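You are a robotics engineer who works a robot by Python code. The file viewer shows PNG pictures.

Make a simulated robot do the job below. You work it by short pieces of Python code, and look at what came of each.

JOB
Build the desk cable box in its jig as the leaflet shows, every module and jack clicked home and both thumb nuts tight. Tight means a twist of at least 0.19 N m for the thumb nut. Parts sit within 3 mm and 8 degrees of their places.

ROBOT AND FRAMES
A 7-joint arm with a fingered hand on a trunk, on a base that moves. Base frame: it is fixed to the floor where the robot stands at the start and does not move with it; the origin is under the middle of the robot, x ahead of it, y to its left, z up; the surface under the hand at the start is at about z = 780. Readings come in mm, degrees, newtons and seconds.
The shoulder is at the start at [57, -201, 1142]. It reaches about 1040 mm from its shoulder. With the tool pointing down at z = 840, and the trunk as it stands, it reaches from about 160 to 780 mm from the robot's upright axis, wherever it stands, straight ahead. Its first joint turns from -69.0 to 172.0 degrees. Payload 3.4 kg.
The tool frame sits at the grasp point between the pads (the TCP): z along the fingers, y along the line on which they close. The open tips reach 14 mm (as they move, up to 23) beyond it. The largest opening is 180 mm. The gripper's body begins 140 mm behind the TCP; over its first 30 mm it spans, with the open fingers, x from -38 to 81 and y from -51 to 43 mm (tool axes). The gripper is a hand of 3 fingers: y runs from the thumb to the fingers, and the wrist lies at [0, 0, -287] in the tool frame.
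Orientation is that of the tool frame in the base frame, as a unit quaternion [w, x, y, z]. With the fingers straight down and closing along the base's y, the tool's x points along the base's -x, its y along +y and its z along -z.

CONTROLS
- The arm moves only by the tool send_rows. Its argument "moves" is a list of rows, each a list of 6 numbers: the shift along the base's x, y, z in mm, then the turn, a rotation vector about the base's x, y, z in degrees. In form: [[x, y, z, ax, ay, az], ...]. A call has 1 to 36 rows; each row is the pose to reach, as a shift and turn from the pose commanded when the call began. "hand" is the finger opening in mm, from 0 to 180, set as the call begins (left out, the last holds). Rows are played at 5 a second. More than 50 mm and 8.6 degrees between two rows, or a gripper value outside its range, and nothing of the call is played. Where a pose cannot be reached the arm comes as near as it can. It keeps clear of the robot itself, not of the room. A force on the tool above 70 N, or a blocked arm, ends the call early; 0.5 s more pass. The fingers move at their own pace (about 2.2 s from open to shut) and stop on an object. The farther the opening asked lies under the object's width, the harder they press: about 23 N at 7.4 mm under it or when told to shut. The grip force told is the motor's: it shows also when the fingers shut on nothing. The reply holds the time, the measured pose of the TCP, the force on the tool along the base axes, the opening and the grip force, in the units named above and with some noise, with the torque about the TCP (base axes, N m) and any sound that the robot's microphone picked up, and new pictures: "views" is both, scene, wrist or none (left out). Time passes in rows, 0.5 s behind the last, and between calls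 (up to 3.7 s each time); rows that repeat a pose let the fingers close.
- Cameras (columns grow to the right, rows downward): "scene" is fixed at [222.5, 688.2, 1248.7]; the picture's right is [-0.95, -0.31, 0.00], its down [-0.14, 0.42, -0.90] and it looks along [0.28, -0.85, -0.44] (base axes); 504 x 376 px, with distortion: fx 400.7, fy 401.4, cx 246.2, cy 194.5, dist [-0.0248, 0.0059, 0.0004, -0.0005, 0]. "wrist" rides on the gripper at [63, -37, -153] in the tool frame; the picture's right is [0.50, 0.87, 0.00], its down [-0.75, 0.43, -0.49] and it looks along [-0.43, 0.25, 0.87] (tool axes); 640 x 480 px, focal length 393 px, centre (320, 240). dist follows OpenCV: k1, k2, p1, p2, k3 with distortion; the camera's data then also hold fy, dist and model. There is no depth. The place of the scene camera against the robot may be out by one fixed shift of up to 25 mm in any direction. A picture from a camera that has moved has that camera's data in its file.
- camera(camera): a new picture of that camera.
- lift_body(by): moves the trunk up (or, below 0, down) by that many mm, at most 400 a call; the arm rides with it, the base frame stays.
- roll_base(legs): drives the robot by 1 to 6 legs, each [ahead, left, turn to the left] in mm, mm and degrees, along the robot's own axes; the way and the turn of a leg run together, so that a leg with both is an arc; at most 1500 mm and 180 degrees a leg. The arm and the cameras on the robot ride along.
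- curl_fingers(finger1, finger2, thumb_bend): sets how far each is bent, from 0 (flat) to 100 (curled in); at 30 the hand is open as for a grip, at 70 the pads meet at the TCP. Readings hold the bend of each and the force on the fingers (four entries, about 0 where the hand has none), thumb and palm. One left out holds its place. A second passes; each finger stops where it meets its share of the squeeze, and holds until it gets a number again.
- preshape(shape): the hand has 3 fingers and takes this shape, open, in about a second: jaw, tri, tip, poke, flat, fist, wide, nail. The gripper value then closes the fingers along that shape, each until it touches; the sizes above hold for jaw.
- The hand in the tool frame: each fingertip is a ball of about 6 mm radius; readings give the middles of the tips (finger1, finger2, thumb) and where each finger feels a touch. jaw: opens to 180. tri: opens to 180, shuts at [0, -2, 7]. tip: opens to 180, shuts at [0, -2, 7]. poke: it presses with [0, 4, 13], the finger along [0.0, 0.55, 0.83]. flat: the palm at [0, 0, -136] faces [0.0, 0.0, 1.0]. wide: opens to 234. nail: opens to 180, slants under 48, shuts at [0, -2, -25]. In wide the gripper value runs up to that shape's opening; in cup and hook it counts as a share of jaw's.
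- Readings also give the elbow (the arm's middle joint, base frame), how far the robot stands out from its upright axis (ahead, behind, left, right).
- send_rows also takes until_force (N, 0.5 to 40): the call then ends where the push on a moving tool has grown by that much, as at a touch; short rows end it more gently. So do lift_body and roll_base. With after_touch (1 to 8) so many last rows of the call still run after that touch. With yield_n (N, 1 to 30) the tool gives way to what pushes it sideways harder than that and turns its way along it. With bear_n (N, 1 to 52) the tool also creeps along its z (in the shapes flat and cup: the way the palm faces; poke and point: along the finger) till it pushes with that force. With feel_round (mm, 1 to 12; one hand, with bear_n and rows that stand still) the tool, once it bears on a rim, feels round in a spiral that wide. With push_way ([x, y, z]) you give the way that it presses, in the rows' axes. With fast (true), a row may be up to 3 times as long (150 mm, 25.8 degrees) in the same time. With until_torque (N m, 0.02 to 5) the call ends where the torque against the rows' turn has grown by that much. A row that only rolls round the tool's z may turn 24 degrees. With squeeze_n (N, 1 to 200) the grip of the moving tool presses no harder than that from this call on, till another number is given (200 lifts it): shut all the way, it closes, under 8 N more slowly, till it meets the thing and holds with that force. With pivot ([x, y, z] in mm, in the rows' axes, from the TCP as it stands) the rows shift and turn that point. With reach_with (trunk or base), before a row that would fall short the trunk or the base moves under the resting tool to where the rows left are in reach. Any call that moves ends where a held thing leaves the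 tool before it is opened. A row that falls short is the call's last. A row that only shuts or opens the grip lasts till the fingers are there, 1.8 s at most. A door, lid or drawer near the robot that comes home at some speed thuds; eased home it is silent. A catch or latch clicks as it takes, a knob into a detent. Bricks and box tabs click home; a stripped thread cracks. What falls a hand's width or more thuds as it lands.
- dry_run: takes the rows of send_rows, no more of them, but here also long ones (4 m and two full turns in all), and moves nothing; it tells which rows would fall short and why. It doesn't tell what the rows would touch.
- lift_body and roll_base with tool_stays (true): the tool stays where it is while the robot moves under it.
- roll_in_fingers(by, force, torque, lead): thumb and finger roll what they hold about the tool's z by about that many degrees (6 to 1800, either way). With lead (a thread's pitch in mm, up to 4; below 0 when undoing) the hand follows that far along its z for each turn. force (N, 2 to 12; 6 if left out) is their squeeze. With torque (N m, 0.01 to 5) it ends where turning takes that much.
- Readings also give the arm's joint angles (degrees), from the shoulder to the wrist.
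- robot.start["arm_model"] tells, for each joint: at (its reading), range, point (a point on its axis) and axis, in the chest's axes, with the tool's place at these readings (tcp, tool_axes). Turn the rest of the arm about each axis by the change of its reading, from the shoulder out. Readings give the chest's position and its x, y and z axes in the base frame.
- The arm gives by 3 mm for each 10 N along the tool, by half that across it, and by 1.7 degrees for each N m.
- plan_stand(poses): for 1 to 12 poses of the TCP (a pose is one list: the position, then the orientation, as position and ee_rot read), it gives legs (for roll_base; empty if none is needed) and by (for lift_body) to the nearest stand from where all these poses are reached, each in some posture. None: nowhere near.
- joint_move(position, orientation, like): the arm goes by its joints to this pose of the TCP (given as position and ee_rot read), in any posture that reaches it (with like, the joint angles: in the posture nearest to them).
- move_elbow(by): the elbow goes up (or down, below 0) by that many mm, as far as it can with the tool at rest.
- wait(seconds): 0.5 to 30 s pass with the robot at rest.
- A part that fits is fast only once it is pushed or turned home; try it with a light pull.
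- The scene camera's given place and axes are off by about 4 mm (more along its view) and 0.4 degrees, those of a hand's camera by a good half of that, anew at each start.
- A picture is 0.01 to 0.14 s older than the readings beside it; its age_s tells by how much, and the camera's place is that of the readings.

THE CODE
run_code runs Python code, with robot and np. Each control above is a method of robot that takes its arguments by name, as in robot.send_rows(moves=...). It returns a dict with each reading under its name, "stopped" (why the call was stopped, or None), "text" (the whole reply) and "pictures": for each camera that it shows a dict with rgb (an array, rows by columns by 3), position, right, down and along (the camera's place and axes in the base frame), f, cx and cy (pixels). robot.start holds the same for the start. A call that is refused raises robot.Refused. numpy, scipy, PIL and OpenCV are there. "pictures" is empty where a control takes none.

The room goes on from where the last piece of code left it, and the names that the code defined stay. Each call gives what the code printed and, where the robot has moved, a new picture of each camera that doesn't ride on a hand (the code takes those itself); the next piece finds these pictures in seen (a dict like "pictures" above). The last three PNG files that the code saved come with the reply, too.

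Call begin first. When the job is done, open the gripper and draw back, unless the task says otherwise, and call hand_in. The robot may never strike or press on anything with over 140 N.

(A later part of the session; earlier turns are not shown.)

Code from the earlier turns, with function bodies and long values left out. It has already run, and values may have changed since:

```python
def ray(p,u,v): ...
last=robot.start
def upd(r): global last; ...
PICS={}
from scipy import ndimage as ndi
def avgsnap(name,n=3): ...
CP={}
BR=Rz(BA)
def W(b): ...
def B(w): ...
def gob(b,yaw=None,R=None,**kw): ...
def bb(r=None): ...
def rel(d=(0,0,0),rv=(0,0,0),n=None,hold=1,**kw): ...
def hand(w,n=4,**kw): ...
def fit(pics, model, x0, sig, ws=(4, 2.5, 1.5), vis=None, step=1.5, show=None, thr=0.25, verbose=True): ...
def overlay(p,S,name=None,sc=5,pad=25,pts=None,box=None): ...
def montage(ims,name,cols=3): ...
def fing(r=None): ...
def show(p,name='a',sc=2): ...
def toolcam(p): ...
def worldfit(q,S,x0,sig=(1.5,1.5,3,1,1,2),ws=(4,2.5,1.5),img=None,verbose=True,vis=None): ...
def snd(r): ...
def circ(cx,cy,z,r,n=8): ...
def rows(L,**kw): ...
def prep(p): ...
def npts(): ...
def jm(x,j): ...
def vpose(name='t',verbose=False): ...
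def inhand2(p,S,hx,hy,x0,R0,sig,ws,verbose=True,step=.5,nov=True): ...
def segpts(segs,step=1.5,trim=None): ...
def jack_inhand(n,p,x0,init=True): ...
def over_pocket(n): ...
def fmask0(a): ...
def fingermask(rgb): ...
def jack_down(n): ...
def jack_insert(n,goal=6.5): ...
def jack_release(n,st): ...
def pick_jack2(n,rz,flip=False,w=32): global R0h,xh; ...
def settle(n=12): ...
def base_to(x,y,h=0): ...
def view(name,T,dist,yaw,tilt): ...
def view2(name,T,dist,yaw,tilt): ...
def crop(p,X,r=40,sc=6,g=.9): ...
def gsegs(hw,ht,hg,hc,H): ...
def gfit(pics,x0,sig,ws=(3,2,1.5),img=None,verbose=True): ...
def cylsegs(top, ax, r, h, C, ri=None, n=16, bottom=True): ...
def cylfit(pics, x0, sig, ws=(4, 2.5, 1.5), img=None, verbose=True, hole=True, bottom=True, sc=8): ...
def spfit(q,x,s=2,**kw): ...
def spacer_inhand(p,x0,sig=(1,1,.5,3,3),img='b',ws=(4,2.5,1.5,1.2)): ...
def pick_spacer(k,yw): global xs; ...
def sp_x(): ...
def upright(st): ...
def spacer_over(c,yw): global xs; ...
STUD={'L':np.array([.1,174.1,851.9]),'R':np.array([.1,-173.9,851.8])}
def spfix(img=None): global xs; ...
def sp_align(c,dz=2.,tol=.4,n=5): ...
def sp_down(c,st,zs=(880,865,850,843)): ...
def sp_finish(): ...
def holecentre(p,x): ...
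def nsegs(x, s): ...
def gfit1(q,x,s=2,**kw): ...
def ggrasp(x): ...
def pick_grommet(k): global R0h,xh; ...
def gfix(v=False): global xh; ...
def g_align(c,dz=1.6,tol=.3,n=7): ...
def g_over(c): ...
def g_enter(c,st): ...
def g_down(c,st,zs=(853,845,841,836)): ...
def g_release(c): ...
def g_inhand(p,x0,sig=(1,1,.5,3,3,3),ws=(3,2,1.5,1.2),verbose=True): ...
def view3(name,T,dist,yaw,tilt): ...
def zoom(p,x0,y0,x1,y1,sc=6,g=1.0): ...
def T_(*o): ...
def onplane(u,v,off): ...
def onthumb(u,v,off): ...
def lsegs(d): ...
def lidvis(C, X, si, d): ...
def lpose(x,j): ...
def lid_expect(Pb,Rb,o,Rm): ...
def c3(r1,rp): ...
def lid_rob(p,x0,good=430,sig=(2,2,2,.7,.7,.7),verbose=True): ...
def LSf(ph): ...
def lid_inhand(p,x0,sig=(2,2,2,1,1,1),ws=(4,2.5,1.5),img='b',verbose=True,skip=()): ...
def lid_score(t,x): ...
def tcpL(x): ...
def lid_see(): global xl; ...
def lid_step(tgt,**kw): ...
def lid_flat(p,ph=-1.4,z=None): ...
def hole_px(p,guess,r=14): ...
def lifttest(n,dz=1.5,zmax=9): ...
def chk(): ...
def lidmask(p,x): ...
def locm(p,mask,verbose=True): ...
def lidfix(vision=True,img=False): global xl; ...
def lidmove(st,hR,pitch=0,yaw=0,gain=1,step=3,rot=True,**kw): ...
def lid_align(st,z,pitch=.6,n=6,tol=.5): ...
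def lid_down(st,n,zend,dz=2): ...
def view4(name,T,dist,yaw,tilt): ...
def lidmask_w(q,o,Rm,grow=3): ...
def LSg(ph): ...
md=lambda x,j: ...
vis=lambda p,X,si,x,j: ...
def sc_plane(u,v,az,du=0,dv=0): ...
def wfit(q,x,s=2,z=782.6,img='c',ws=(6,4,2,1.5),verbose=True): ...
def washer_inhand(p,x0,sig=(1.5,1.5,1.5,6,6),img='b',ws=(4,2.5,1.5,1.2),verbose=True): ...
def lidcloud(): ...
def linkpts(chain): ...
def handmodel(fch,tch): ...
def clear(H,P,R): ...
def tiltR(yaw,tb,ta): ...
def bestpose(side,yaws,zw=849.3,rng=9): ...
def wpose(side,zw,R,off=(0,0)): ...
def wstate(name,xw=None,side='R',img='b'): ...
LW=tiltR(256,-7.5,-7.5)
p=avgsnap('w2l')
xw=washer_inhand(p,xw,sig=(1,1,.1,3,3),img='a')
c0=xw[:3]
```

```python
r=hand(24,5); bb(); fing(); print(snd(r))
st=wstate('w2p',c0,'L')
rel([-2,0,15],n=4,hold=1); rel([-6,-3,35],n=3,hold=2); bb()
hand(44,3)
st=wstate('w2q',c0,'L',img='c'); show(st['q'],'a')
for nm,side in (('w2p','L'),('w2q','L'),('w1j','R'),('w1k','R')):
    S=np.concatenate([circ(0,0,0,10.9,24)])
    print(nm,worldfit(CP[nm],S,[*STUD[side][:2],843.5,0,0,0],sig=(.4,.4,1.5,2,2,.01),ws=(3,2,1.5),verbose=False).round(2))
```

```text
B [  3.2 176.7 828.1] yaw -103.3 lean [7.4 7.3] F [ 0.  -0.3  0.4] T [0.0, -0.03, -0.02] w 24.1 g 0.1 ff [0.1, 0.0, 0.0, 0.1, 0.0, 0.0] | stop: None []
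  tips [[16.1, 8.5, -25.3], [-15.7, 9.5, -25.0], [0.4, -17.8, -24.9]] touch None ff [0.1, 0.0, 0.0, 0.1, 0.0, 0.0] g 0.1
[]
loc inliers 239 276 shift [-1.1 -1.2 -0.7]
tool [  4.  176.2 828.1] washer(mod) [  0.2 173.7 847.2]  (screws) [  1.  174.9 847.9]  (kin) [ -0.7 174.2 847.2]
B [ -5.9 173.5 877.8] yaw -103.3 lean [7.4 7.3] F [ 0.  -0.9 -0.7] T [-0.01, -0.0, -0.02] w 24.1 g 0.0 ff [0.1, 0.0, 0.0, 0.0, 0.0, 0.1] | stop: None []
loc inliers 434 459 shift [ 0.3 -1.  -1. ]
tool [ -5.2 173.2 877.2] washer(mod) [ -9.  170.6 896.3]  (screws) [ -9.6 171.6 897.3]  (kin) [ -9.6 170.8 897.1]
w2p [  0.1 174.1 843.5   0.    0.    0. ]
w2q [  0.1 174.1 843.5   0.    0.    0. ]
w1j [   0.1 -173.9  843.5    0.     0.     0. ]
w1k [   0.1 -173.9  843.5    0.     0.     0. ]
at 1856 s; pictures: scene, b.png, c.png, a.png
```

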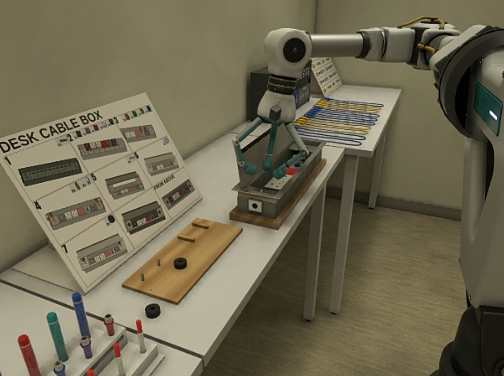

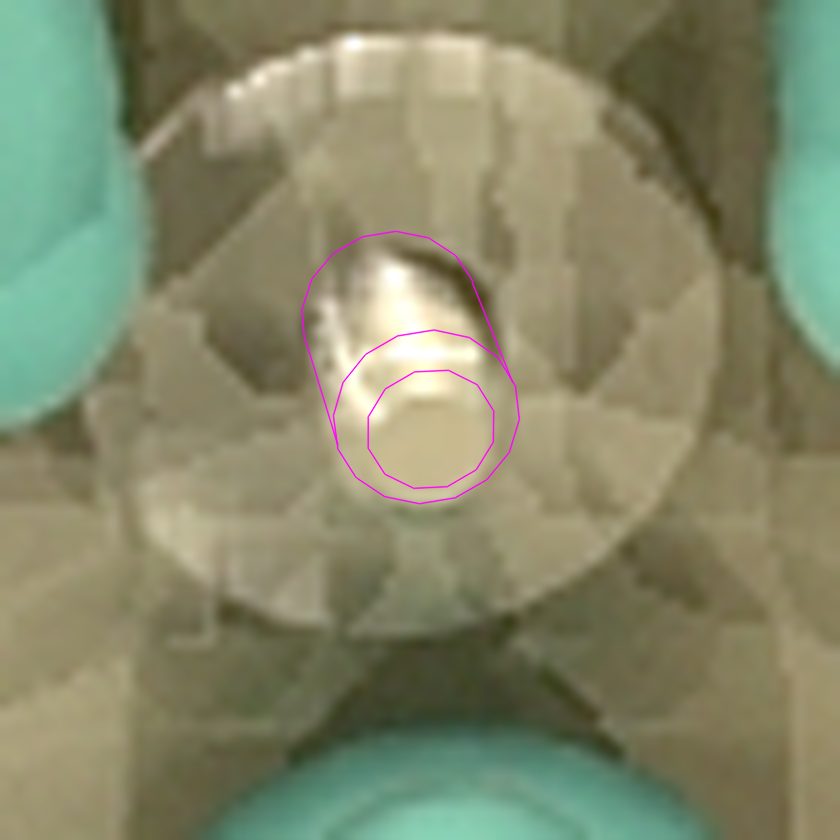

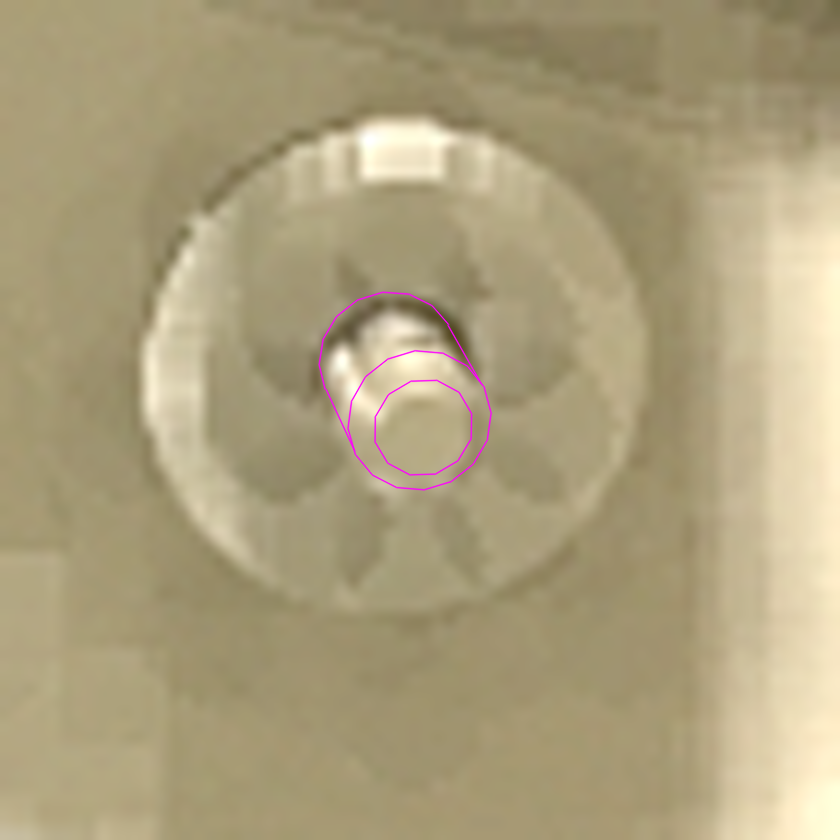

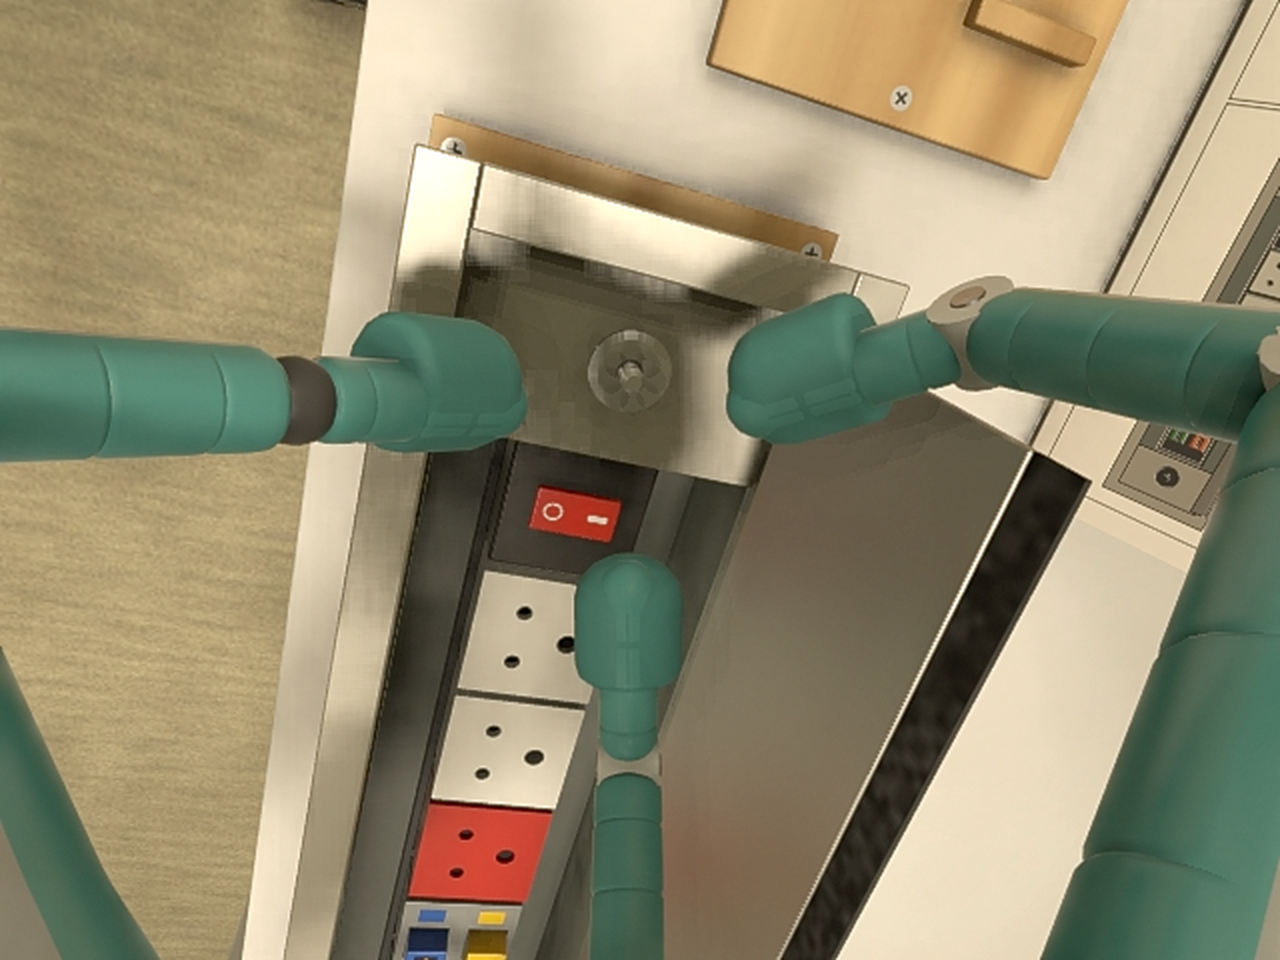

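```python
for nm,side in (('w2p','L'),('w2q','L'),('w1j','R'),('w1k','R')):
    S=np.concatenate([circ(0,0,0,10.9,24)]); qq=dict(CP[nm]); qq.pop('mask'); qq=prep(qq)
    print(nm,worldfit(qq,S,[*STUD[side][:2],843.5,0,0,0],sig=(.4,.4,1.5,2,2,.01),ws=(3,2,1.5),verbose=False).round(2),npts())
hand(24,2)
gob(wpose('L',960,LW,(-15,0)),R=BR@LW,step=20); gob([-20,200,1010],230); gob([-20,230,1010],150)
base_to(15,440,0)
r=upd(robot.preshape(shape='tip')); print(r['text'])
hand(26,10,squeeze_n=200); fing()
p=avgsnap('tip26'); show(p,'a')
x=cylfit([CP['w2a'],CP['w2b']],[38,559,791,13,10,3,0,0],[3,3,3,1,3,1,.01,.01],img='b')
```

```text
w2p [  0.2 174.  844.1   0.3  -1.1  -0. ] 39
w2q [  0.1 174.2 844.5   0.7  -0.5   0. ] 44
w1j [  -0.1 -174.3  843.4    0.1   -0.7    0. ] 45
w1k [   0.  -174.   842.7    0.3   -1.6    0. ] 26
base [10.9, 443.2, 0.0] None [ -49.2  435.2 1011.1] 2
time_s: 1870.7
position: [427.6, 148.2, 1011.1]
ee_rot: [-0.001, 0.949, -0.316, -0.001]
force: [-0.5, 0.1, 0.2]
torque: [0.04, -0.04, 0.02]
gripper_width: 176.8
grasp_force: 0.0
shape: tip
bend: [33.0, 33.0, 30.0]
finger forces: [0.0, 0.1, 0.0, 0.1, 0.1, 0.0]
fingertips: [[79.2, 45.0, 8.5], [-78.3, 45.4, 8.1], [0.6, -95.0, 8.3]]
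joint angles: [-26.4, 113.1, 45.4, 115.3, -68.4, 90.8, -12.9]
elbow: [179.3, -102.4, 1284.5]
trunk travel left (down, up): [-262.0, 281.0]
robot x, y, heading: [10.9, 443.2, 0.0]
stands out: [515.0, 285.0, 271.0, 636.0]
chest position: [47.6, 436.8, 1156.2]
chest axes: [[0.9936, -0.0001, -0.1129], [0.0007, 1.0, 0.0053], [0.1129, -0.0054, 0.9936]]
  tips [[16.2, 8.9, 6.6], [-15.5, 9.0, 8.2], [0.1, -18.8, 7.0]] touch None ff [0.0, 0.1, 0.0, 0.0, 0.0, 0.0] g 0.1
fit [33.06, 555.49, 802.01, 11.77, 10.46, 3.5, 0.0, 0.0] n 269 med 0.25 sd [0.19, 0.11, 0.59, 0.04, 0.3, 0.04, 0.01, 0.01]
at 1876 s; pictures: scene, a.png, b.png
```

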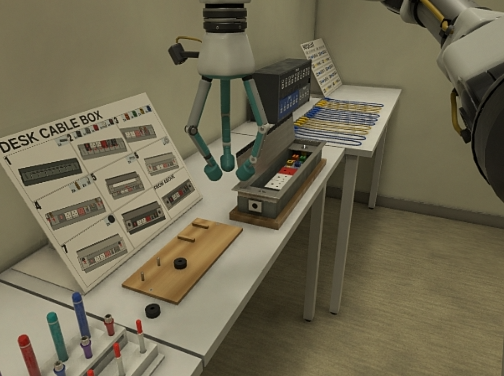

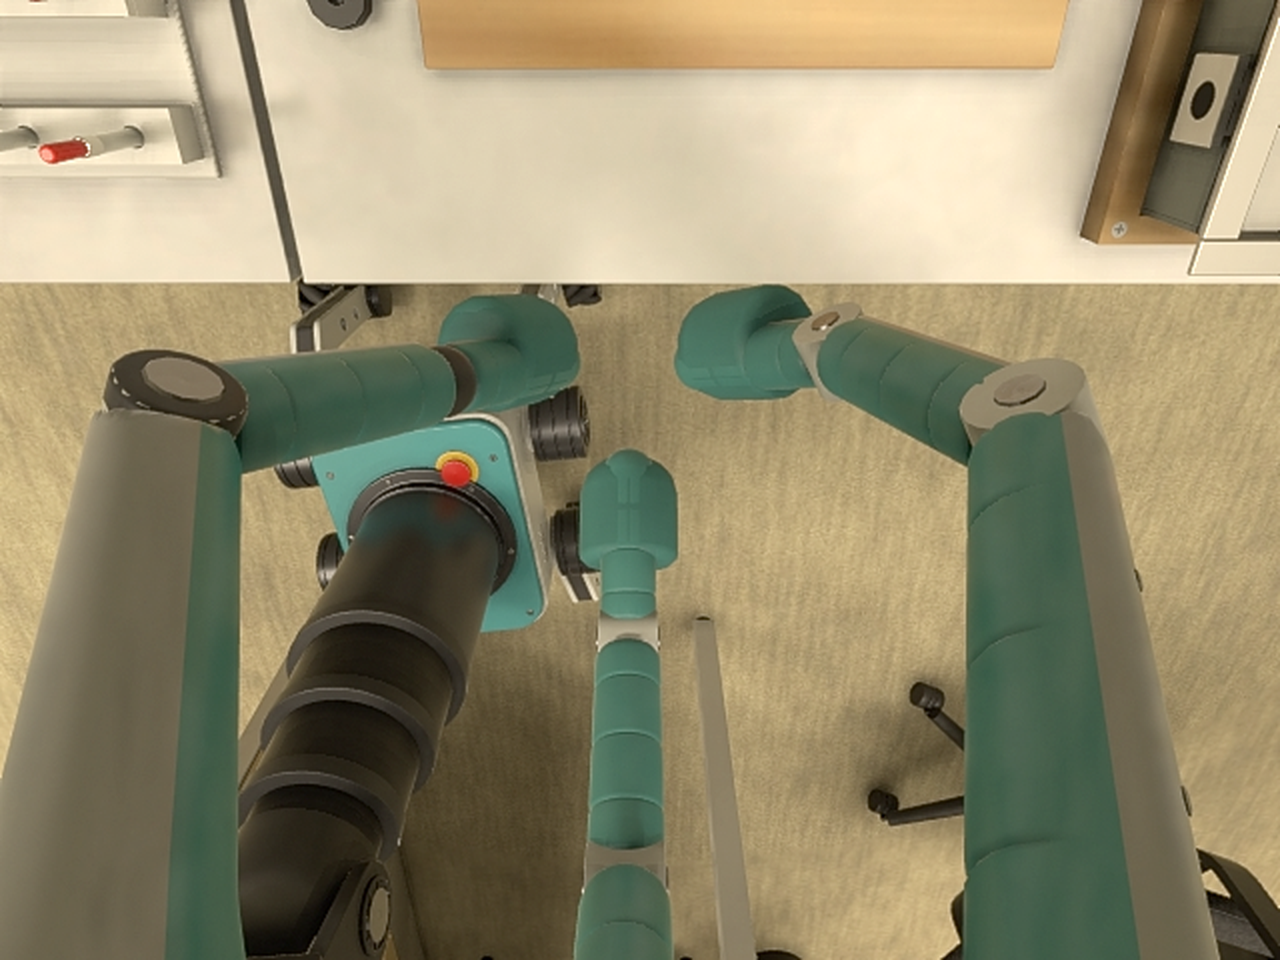

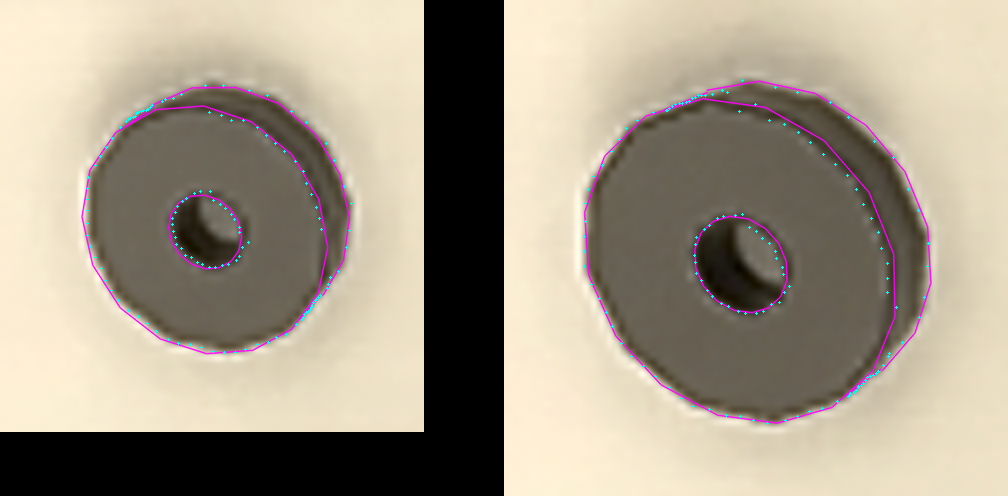

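```python
t=toolcam(PICS['tip26'])
def onplane(t,u,v,ang,off=0):
    o,d=ray(t,u/2,v/2); n=np.array([-np.sin(np.radians(ang)),np.cos(np.radians(ang)),0]); e=np.array([np.cos(np.radians(ang)),np.sin(np.radians(ang)),0])
    out=[]
    for s in (off,-off):
        X=o+d*((s-o@n)/(d@n)); out.append((round(X@e,1),round(X[2],1),round(np.linalg.norm(X-o))))
    return out[0] if (o@n)*1>0 else out[1]
print('f1 hinge pin',onplane(t,825,320,30,8),'knuckle pin',onplane(t,1020,390,30,9))
print('f1 hinge',onplane(t,830,350,30),'knuckle',onplane(t,1035,425,30),'prox',onplane(t,1085,900,30))
print('th hinge',onplane(t,450,380,-90),'knuckle pin',onplane(t,183,378,-90,9),'knuckle',onplane(t,170,410,-90),'prox',onplane(t,100,900,-90))
pics=[CP['w2a'],CP['w2b']]
md=lambda x,j:W(cylsegs([x[0],x[1],781+x[3]],[0,0,1],x[2],x[3],B(pics[j]['position']),x[4]))
print(fit(pics,md,[36,559,12.4,11,3.6],[3,3,1,3,1],ws=(4,2.5,1.5),step=.7))
```

```text
f1 hinge pin (np.float64(44.9), np.float64(-24.6), 144) knuckle pin (np.float64(58.7), np.float64(-73.9), 101)
f1 hinge (np.float64(43.7), np.float64(-19.1), 152) knuckle (np.float64(60.2), np.float64(-68.5), 111) prox (np.float64(39.3), np.float64(-124.0), 70)
th hinge (np.float64(36.7), np.float64(-25.0), 148) knuckle pin (np.float64(62.1), np.float64(-74.2), 104) knuckle (np.float64(64.4), np.float64(-68.4), 114) prox (np.float64(40.5), np.float64(-124.4), 73)
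fit [35.24, 556.7, 12.02, 14.55, 3.57] n 283 med 0.39 sd [0.13, 0.08, 0.03, 0.41, 0.04]
[ 35.2 556.7  12.   14.5   3.6]
at 1876 s; pictures: none, as the robot has not moved
```

```python
hand(60,6)
gob([20,435,960],150)
ps=[]
for nm,yaw,dx in (('n1a',150,[-25,0]),('n1b',60,[0,35]),('n1c',-20,[20,-10])):
    gob([55+dx[0],435+dx[1],900],yaw); q,Pb,Rb=vpose(nm); ps.append(q); print(last['joint angles'])
x=cylfit(ps,[60,432,800,12.4,11,3.6,0,0],[4,4,3,1,3,1,.01,.01],ws=(8,5,2.5,1.5),img='b'); show(ps[0],'a')
```

```text
[-42.1, 120.5, 40.9, 105.5, -74.1, 74.1, -18.1]
[-40.4, 130.4, 34.8, 101.3, -66.2, 67.7, 70.5]
[-35.3, 132.5, 23.6, 96.9, -60.1, 63.9, 140.6]
fit [61.04, 434.09, 801.38, 12.42, 5.95, 3.91, -0.0, -0.0] n 383 med 0.40 sd [0.02, 0.02, 0.14, 0.02, 0.51, 0.03, 0.01, 0.01]
at 1888 s; pictures: scene, b.png, a.png
```

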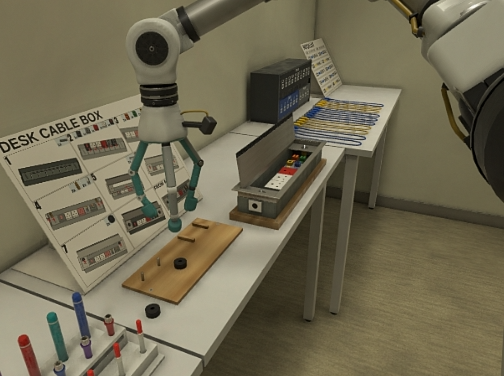

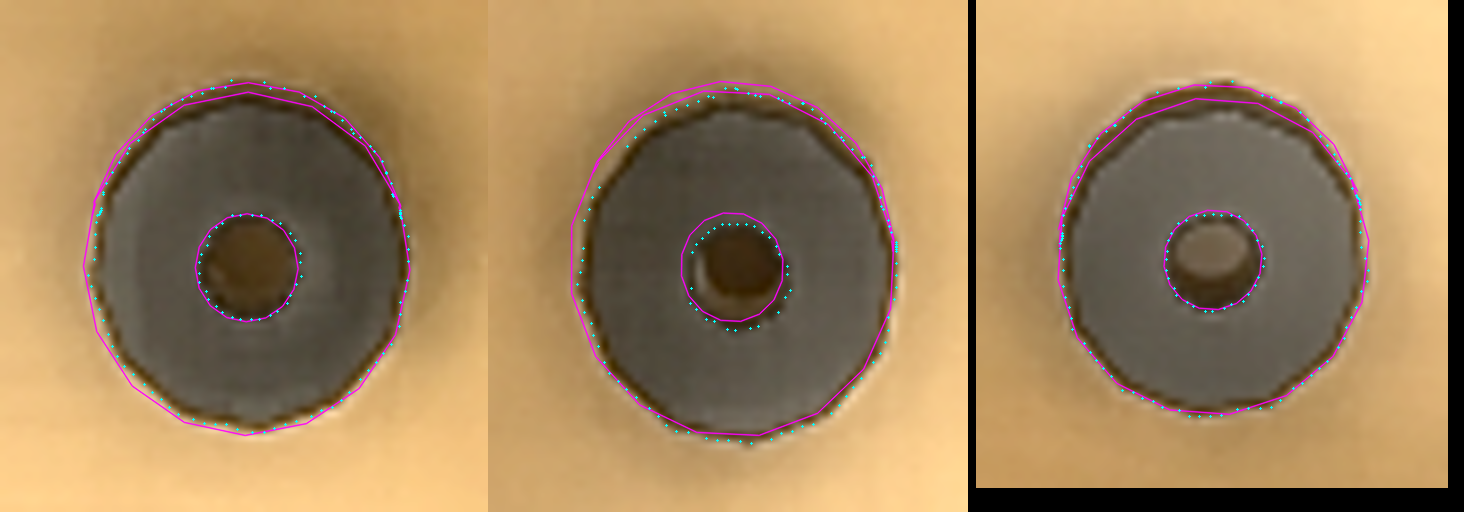

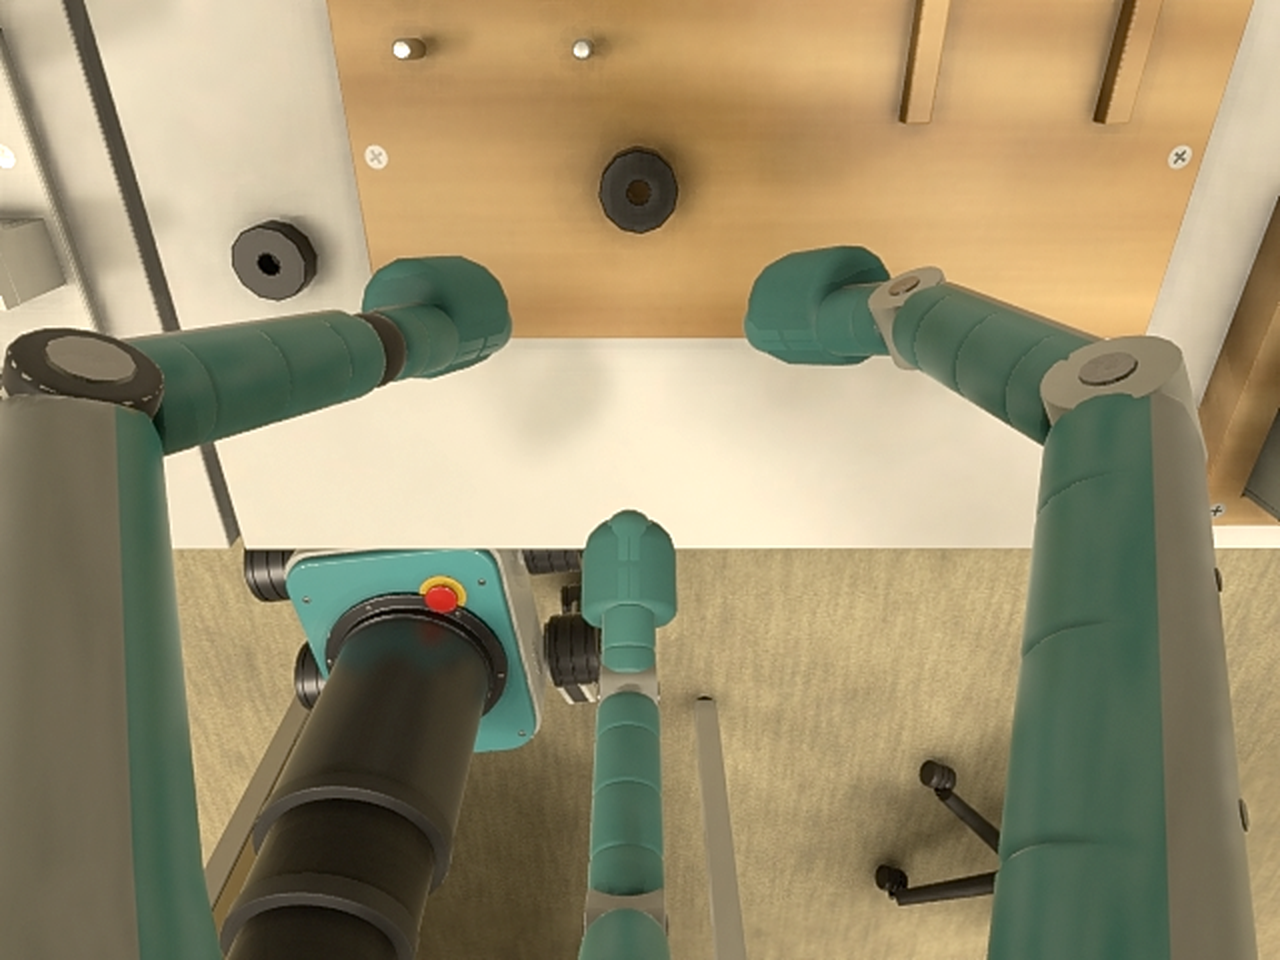

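```python
gob([61,434,900],70); gob([61,434,880],150); hand(40,4)
gob([61,434,830],150,step=15)
q,Pb,Rb=vpose('n1d'); xn=cylfit([q],[61,434,801.4,12.2,12,3.7,0,0],[3,3,.02,.5,1,.5,.01,.01],ws=(6,4,2.5,1.5),img='c'); print(Pb)
rel([xn[0]-Pb[0],xn[1]-Pb[1],805-Pb[2]],n=5,hold=3,until_force=3); bb()
q,Pb,Rb=vpose('n1e'); xn=cylfit([q],[xn[0],xn[1],801.4,12.2,12,3.7,0,0],[3,3,.02,.5,1,.5,.01,.01],ws=(6,4,2.5,1.5),img='b'); print(Pb); show(q,'a')
```

```text
fit [60.91, 433.66, 801.4, 12.13, 10.62, 3.79, -0.0, 0.0] n 138 med 0.20 sd [0.04, 0.02, 0.02, 0.02, 0.25, 0.03, 0.01, 0.01]
[ 63.4 433.  829.7]
B [ 60.8 434.7 804.8] yaw 149.7 lean [-0.1 -0.1] F [0.3 0.1 0.6] T [0.02, 0.01, -0.02] w 40.0 g 0.0 ff [0.0, 0.1, 0.1, 0.0, 0.0, 0.1] | stop: None []
fit [61.59, 434.33, 801.4, 11.97, 11.17, 3.72, -0.0, -0.0] n 140 med 0.28 sd [0.03, 0.02, 0.02, 0.02, 0.22, 0.04, 0.01, 0.01]
[ 60.4 434.3 804.5]
at 1900 s; pictures: scene, c.png, b.png, a.png
```

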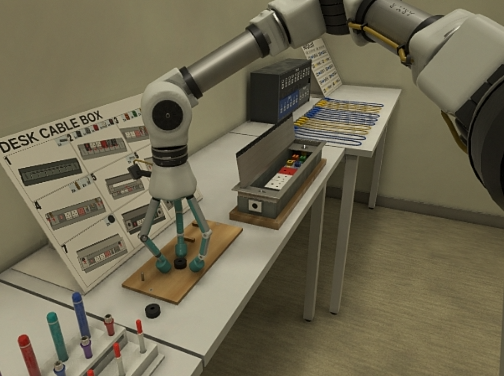

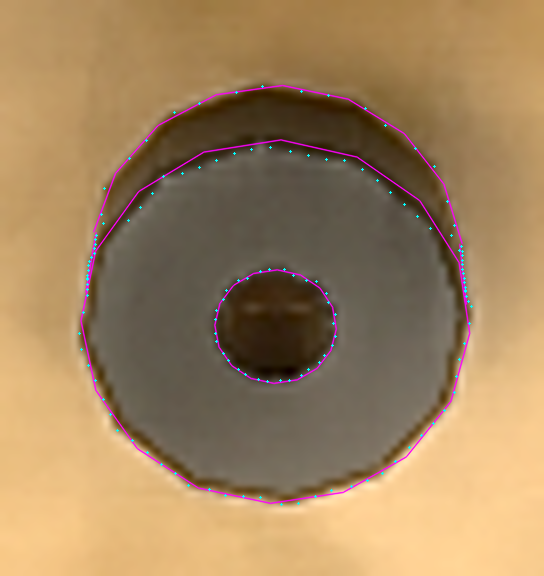

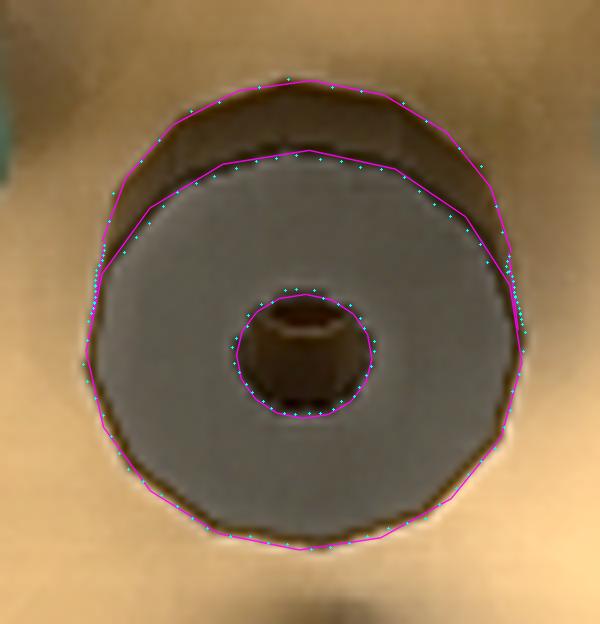

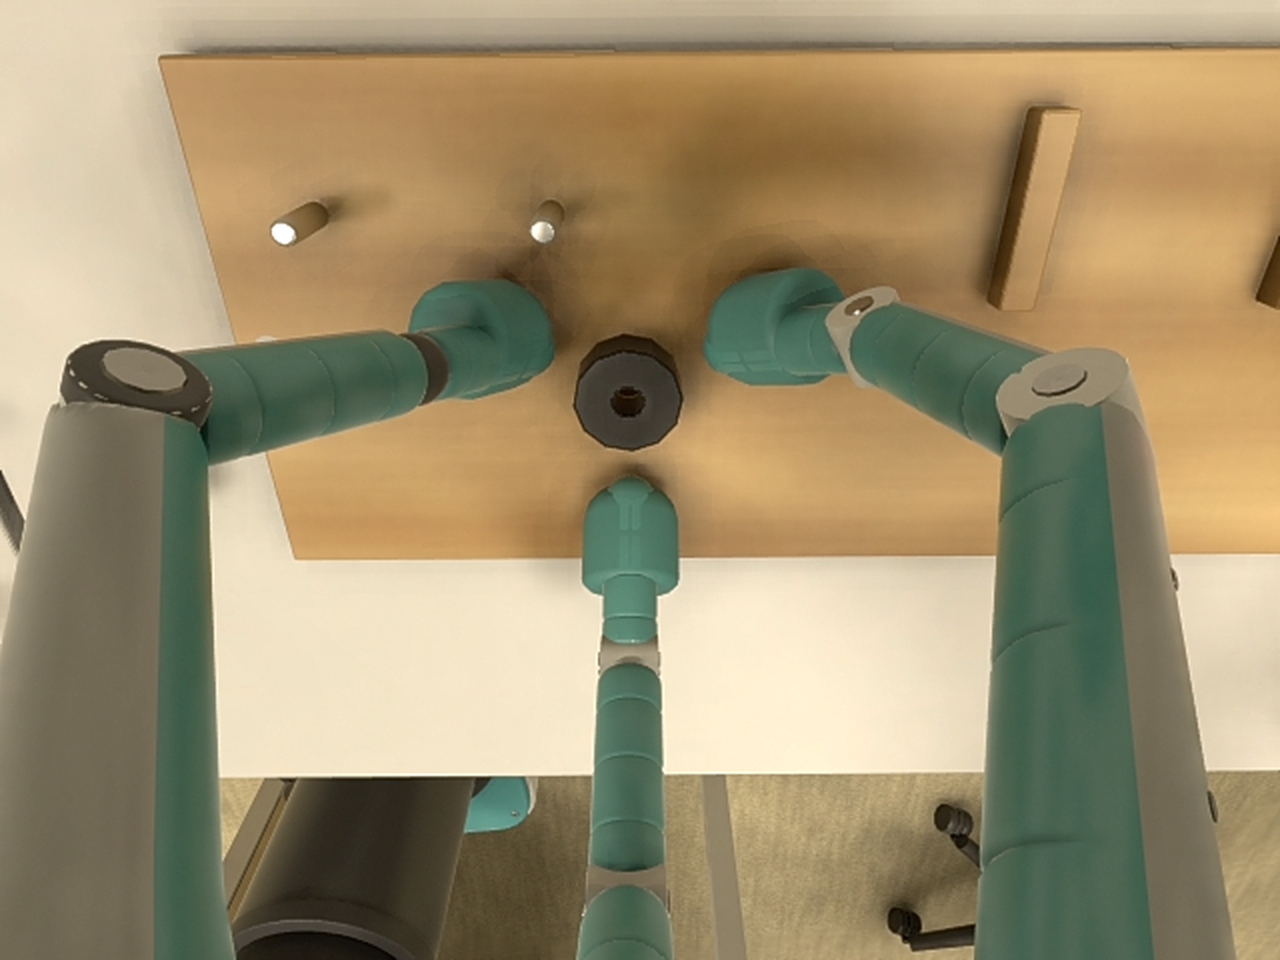

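```python
rel([1.2,0,-0.5],[0,0,15],n=3,hold=2); bb()
r=hand(0,10,squeeze_n=6); bb(); fing()
p0=avgsnap('n1f')
r=upd(robot.roll_in_fingers(by=20,force=5)); print(r['text'])
p1=avgsnap('n1g')
montage([zoom(p,240,130,390,280,4) for p in (PICS['n1e'],p0,p1)],'b',3); show(p1,'a')
```

```text
B [ 61.4 434.  804.7] yaw 165.0 lean [-0.2  0. ] F [-0.   0.3 -0.5] T [0.0, -0.02, 0.0] w 40.0 g 0.0 ff [0.0, 0.0, 0.0, 0.1, 0.0, 0.0] | stop: None []
B [ 61.3 433.9 804.7] yaw 165.0 lean [-0.2  0. ] F [-0.1  0.2 -0.1] T [-0.02, -0.02, -0.03] w 21.6 g 6.0 ff [5.1, 5.3, 0.1, 0.0, 5.7, 0.1] | stop: None []
  tips [[12.2, 7.3, 6.7], [-12.9, 7.7, 6.9], [0.0, -17.1, 7.4]] touch [[9.8, 3.9, 6.8], [-10.9, 4.3, 6.9], [0.0, -12.8, 6.8]] ff [5.1, 5.3, 0.1, 0.0, 5.7, 0.1] g 6.0
time_s: 1909.8
position: [538.2, 132.5, 804.9]
ee_rot: [-0.001, 0.933, -0.359, 0.001]
force: [-0.2, 0.4, -0.9]
mean force: [-0.02, -0.06, -0.29]
torque: [0.0, 0.01, 0.02]
gripper_width: 32.5
grasp_force: 0.0
shape: tip
bend: [63.0, 63.0, 62.0]
finger forces: [0.0, 0.0, 0.1, 0.1, 0.0, 0.0]
fingertips: [[19.1, 11.2, 7.0], [-19.2, 11.4, 7.2], [0.3, -22.3, 7.7]]
joint angles: [-48.8, 128.9, 30.0, 98.8, -71.0, 57.4, -17.3]
elbow: [286.9, -49.6, 1276.6]
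trunk travel left (down, up): [-262.0, 281.0]
robot x, y, heading: [10.9, 443.1, 0.0]
stands out: [624.0, 284.0, 271.0, 582.0]
chest position: [48.5, 437.8, 1156.0]
chest axes: [[0.9936, -0.0002, -0.1128], [0.0007, 1.0, 0.005], [0.1128, -0.005, 0.9936]]
fingers rolled: 20.0
strokes: 1
at 1910 s; pictures: scene, b.png, a.png
```

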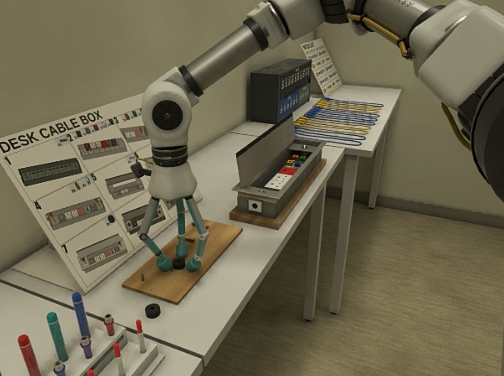

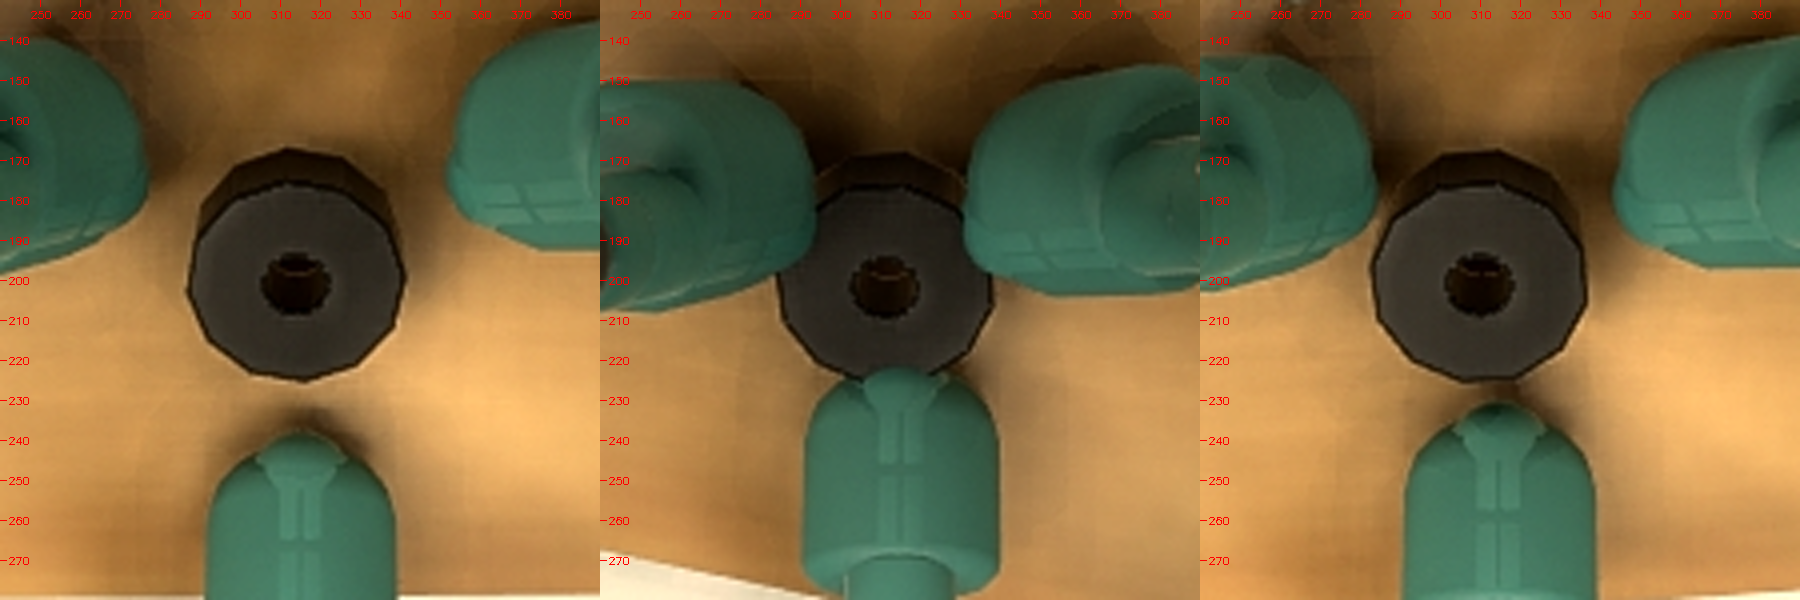

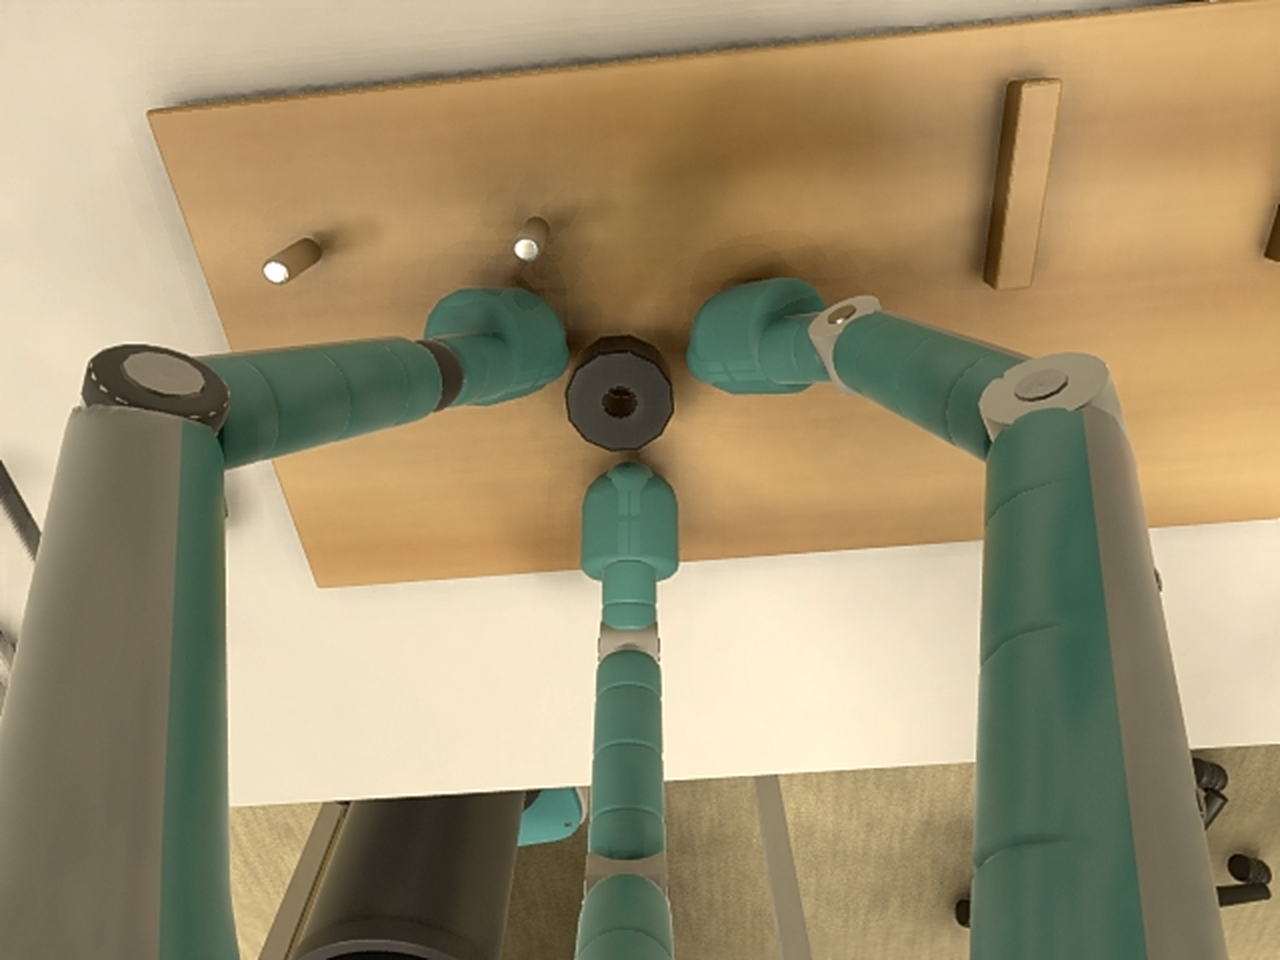

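```python
bb(); import time
HT=handmodel([(16,7,6),(42,-22,7),(58,-71,9.5),(33,-140,11)],[(17,7,6),(36,-25,7),(62,-72,9.5),(33,-140,11)])
HTO=handmodel([(21,7,6),(46,-22,7),(61,-72,9.5),(33,-140,11)],[(21,7,6),(39,-25,7),(64,-73,9.5),(33,-140,11)])
def nutpose(side,zb,yaw,tt,th):
    # hand leans by tt toward the heading (yaw+th); zb = height of the middle of the three balls
    h=np.radians(yaw+th); R=tiltR(yaw,tt*np.cos(h),tt*np.sin(h)); S=STUD[side]
    return np.array([S[0],S[1],zb])-R@[0,0,7],R
def window(side,zb,y0,tt,th,mf=3,mc=1):
    ok=[]
    for y in range(y0-45,y0+46,2):
        P,R=nutpose(side,zb,y,tt,th); c=np.minimum(clear(HT,P,R),clear(HTO,P,R)).min(0)
        ok.append((y,c[0]>mc and c[1]>mf and c[2]>0))
    best=(0,0,0); s=None
    for y,o in ok+[(999,False)]:
        if o: s=y if s is None else s; e=y
        elif s is not None: best=max(best,(e-s,s,e)); s=None
    return best
for side,ys in (('L',(137,257,17)),('R',(43,163,283))):
    for y0 in ys:
        for zb in (858,851.5):
            o=[('0',window(side,zb,y0,0,0))]
            for tt in (5,10):
                b=max((window(side,zb,y0,tt,th),th) for th in range(0,360,30)); o.append((tt,b))
            print(side,y0,zb,o)
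```

```text
B [ 62.3 432.9 804.9] yaw 144.8 lean [0.1 0.1] F [ 0.1 -0.1 -0.2] T [0.01, 0.03, 0.02] w 32.9 g 0.0 ff [0.0, 0.0, 0.0, 0.0, 0.0, 0.0] | stop: None []
L 137 858 [('0', (18, 134, 152)), (5, ((30, 128, 158), 30)), (10, ((40, 124, 164), 60))]
L 137 851.5 [('0', (6, 134, 140)), (5, ((14, 130, 144), 60)), (10, ((24, 126, 150), 60))]
L 257 858 [('0', (14, 254, 268)), (5, ((24, 252, 276), 300)), (10, ((38, 246, 284), 300))]
L 257 851.5 [('0', (0, 0, 0)), (5, ((6, 252, 258), 300)), (10, ((14, 252, 266), 330))]
L 17 858 [('0', (14, 14, 28)), (5, ((24, 12, 36), 180)), (10, ((36, 6, 42), 180))]
L 17 851.5 [('0', (0, 0, 0)), (5, ((6, 12, 18), 180)), (10, ((14, 12, 26), 210))]
R 43 858 [('0', (16, 28, 44)), (5, ((32, 18, 50), 180)), (10, ((46, 10, 56), 150))]
R 43 851.5 [('0', (10, 34, 44)), (5, ((22, 26, 48), 120)), (10, ((38, 16, 54), 120))]
R 163 858 [('0', (16, 148, 164)), (5, ((28, 140, 168), 30)), (10, ((40, 132, 172), 30))]
R 163 851.5 [('0', (2, 162, 164)), (5, ((10, 156, 166), 0)), (10, ((24, 148, 172), 0))]
R 283 858 [('0', (16, 268, 284)), (5, ((30, 258, 288), 270)), (10, ((42, 250, 292), 270))]
R 283 851.5 [('0', (2, 282, 284)), (5, ((10, 276, 286), 240)), (10, ((24, 268, 292), 240))]
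at 1910 s; pictures: none, as the robot has not moved
```

```python
q,Pb,Rb=vpose('n1h'); xn=cylfit([q],[61,434.5,801.4,12,11.5,3.7,0,0],[3,3,.02,.2,.5,.2,.01,.01],ws=(6,4,2.5,1.5)); print(Pb)
rel([xn[0]-Pb[0],xn[1]-Pb[1],-.5],n=2,hold=2)
r=hand(0,8,squeeze_n=7); bb(); fing()
rows([[0,0,3],[0,0,8],[0,0,16],[0,0,24],[0,0,24],[0,0,24]]); bb(); fing()
def nut_inhand(p,x0,sig=(1,1,.5,3,3),img='b',ws=(4,2.5,1.5,1.2),verbose=True):
    t=prep(toolcam(p)); t['mask']=ndi.binary_dilation(t['mask'],iterations=1)
    md=lambda x,j:cylsegs(x[:3],[np.radians(x[3]),np.radians(x[4]),-1],12.0,11.3,t['position'],3.72)
    x=fit([t],md,x0,sig,ws=ws,step=.6,verbose=verbose)
    if img: overlay(t,md(x,0),img,sc=10,pad=12,pts=fit.data[0][2])
    return x
p=avgsnap('n1i'); xi=nut_inhand(p,[0,0,3.2,0,0],sig=(1.5,1.5,1,3,3)); show(p,'a')
```

```text
fit [63.35, 435.48, 801.4, 12.08, 10.85, 3.78, -0.0, -0.0] n 137 med 0.30 sd [0.04, 0.02, 0.02, 0.02, 0.22, 0.04, 0.01, 0.01]
[ 62.  433.7 804.6]
B [ 62.8 435.8 803. ] yaw 144.8 lean [0.1 0.1] F [ 0.5 -1.3 -0.6] T [-0.03, 0.01, -0.05] w 22.7 g 6.6 ff [5.1, 6.1, 0.1, 0.0, 6.0, 0.0] | stop: None []
  tips [[13.5, 8.7, 7.5], [-13.0, 8.6, 6.6], [0.1, -17.5, 7.2]] touch [[11.4, 4.9, 6.9], [-9.9, 5.7, 6.7], [0.1, -12.9, 6.6]] ff [5.1, 6.1, 0.1, 0.0, 6.0, 0.0] g 6.6
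B [ 63.  435.8 827.1] yaw 144.8 lean [0.1 0.1] F [-1.   0.9 -0.1] T [0.0, -0.01, -0.02] w 22.8 g 6.8 ff [5.3, 5.9, 0.0, 0.0, 6.8, 0.0] | stop: None []
  tips [[12.9, 7.7, 6.7], [-13.3, 6.7, 6.9], [0.1, -17.5, 7.2]] touch [[11.9, 5.1, 6.9], [-10.0, 3.4, 7.3], [-0.5, -13.3, 7.7]] ff [5.3, 5.9, 0.0, 0.0, 6.8, 0.0] g 6.8
fit [0.34, -1.36, 2.4, -0.34, 0.56] n 86 med 0.23 sd [0.13, 0.08, 0.34, 0.45, 0.4]
at 1916 s; pictures: scene, b.png, a.png
```

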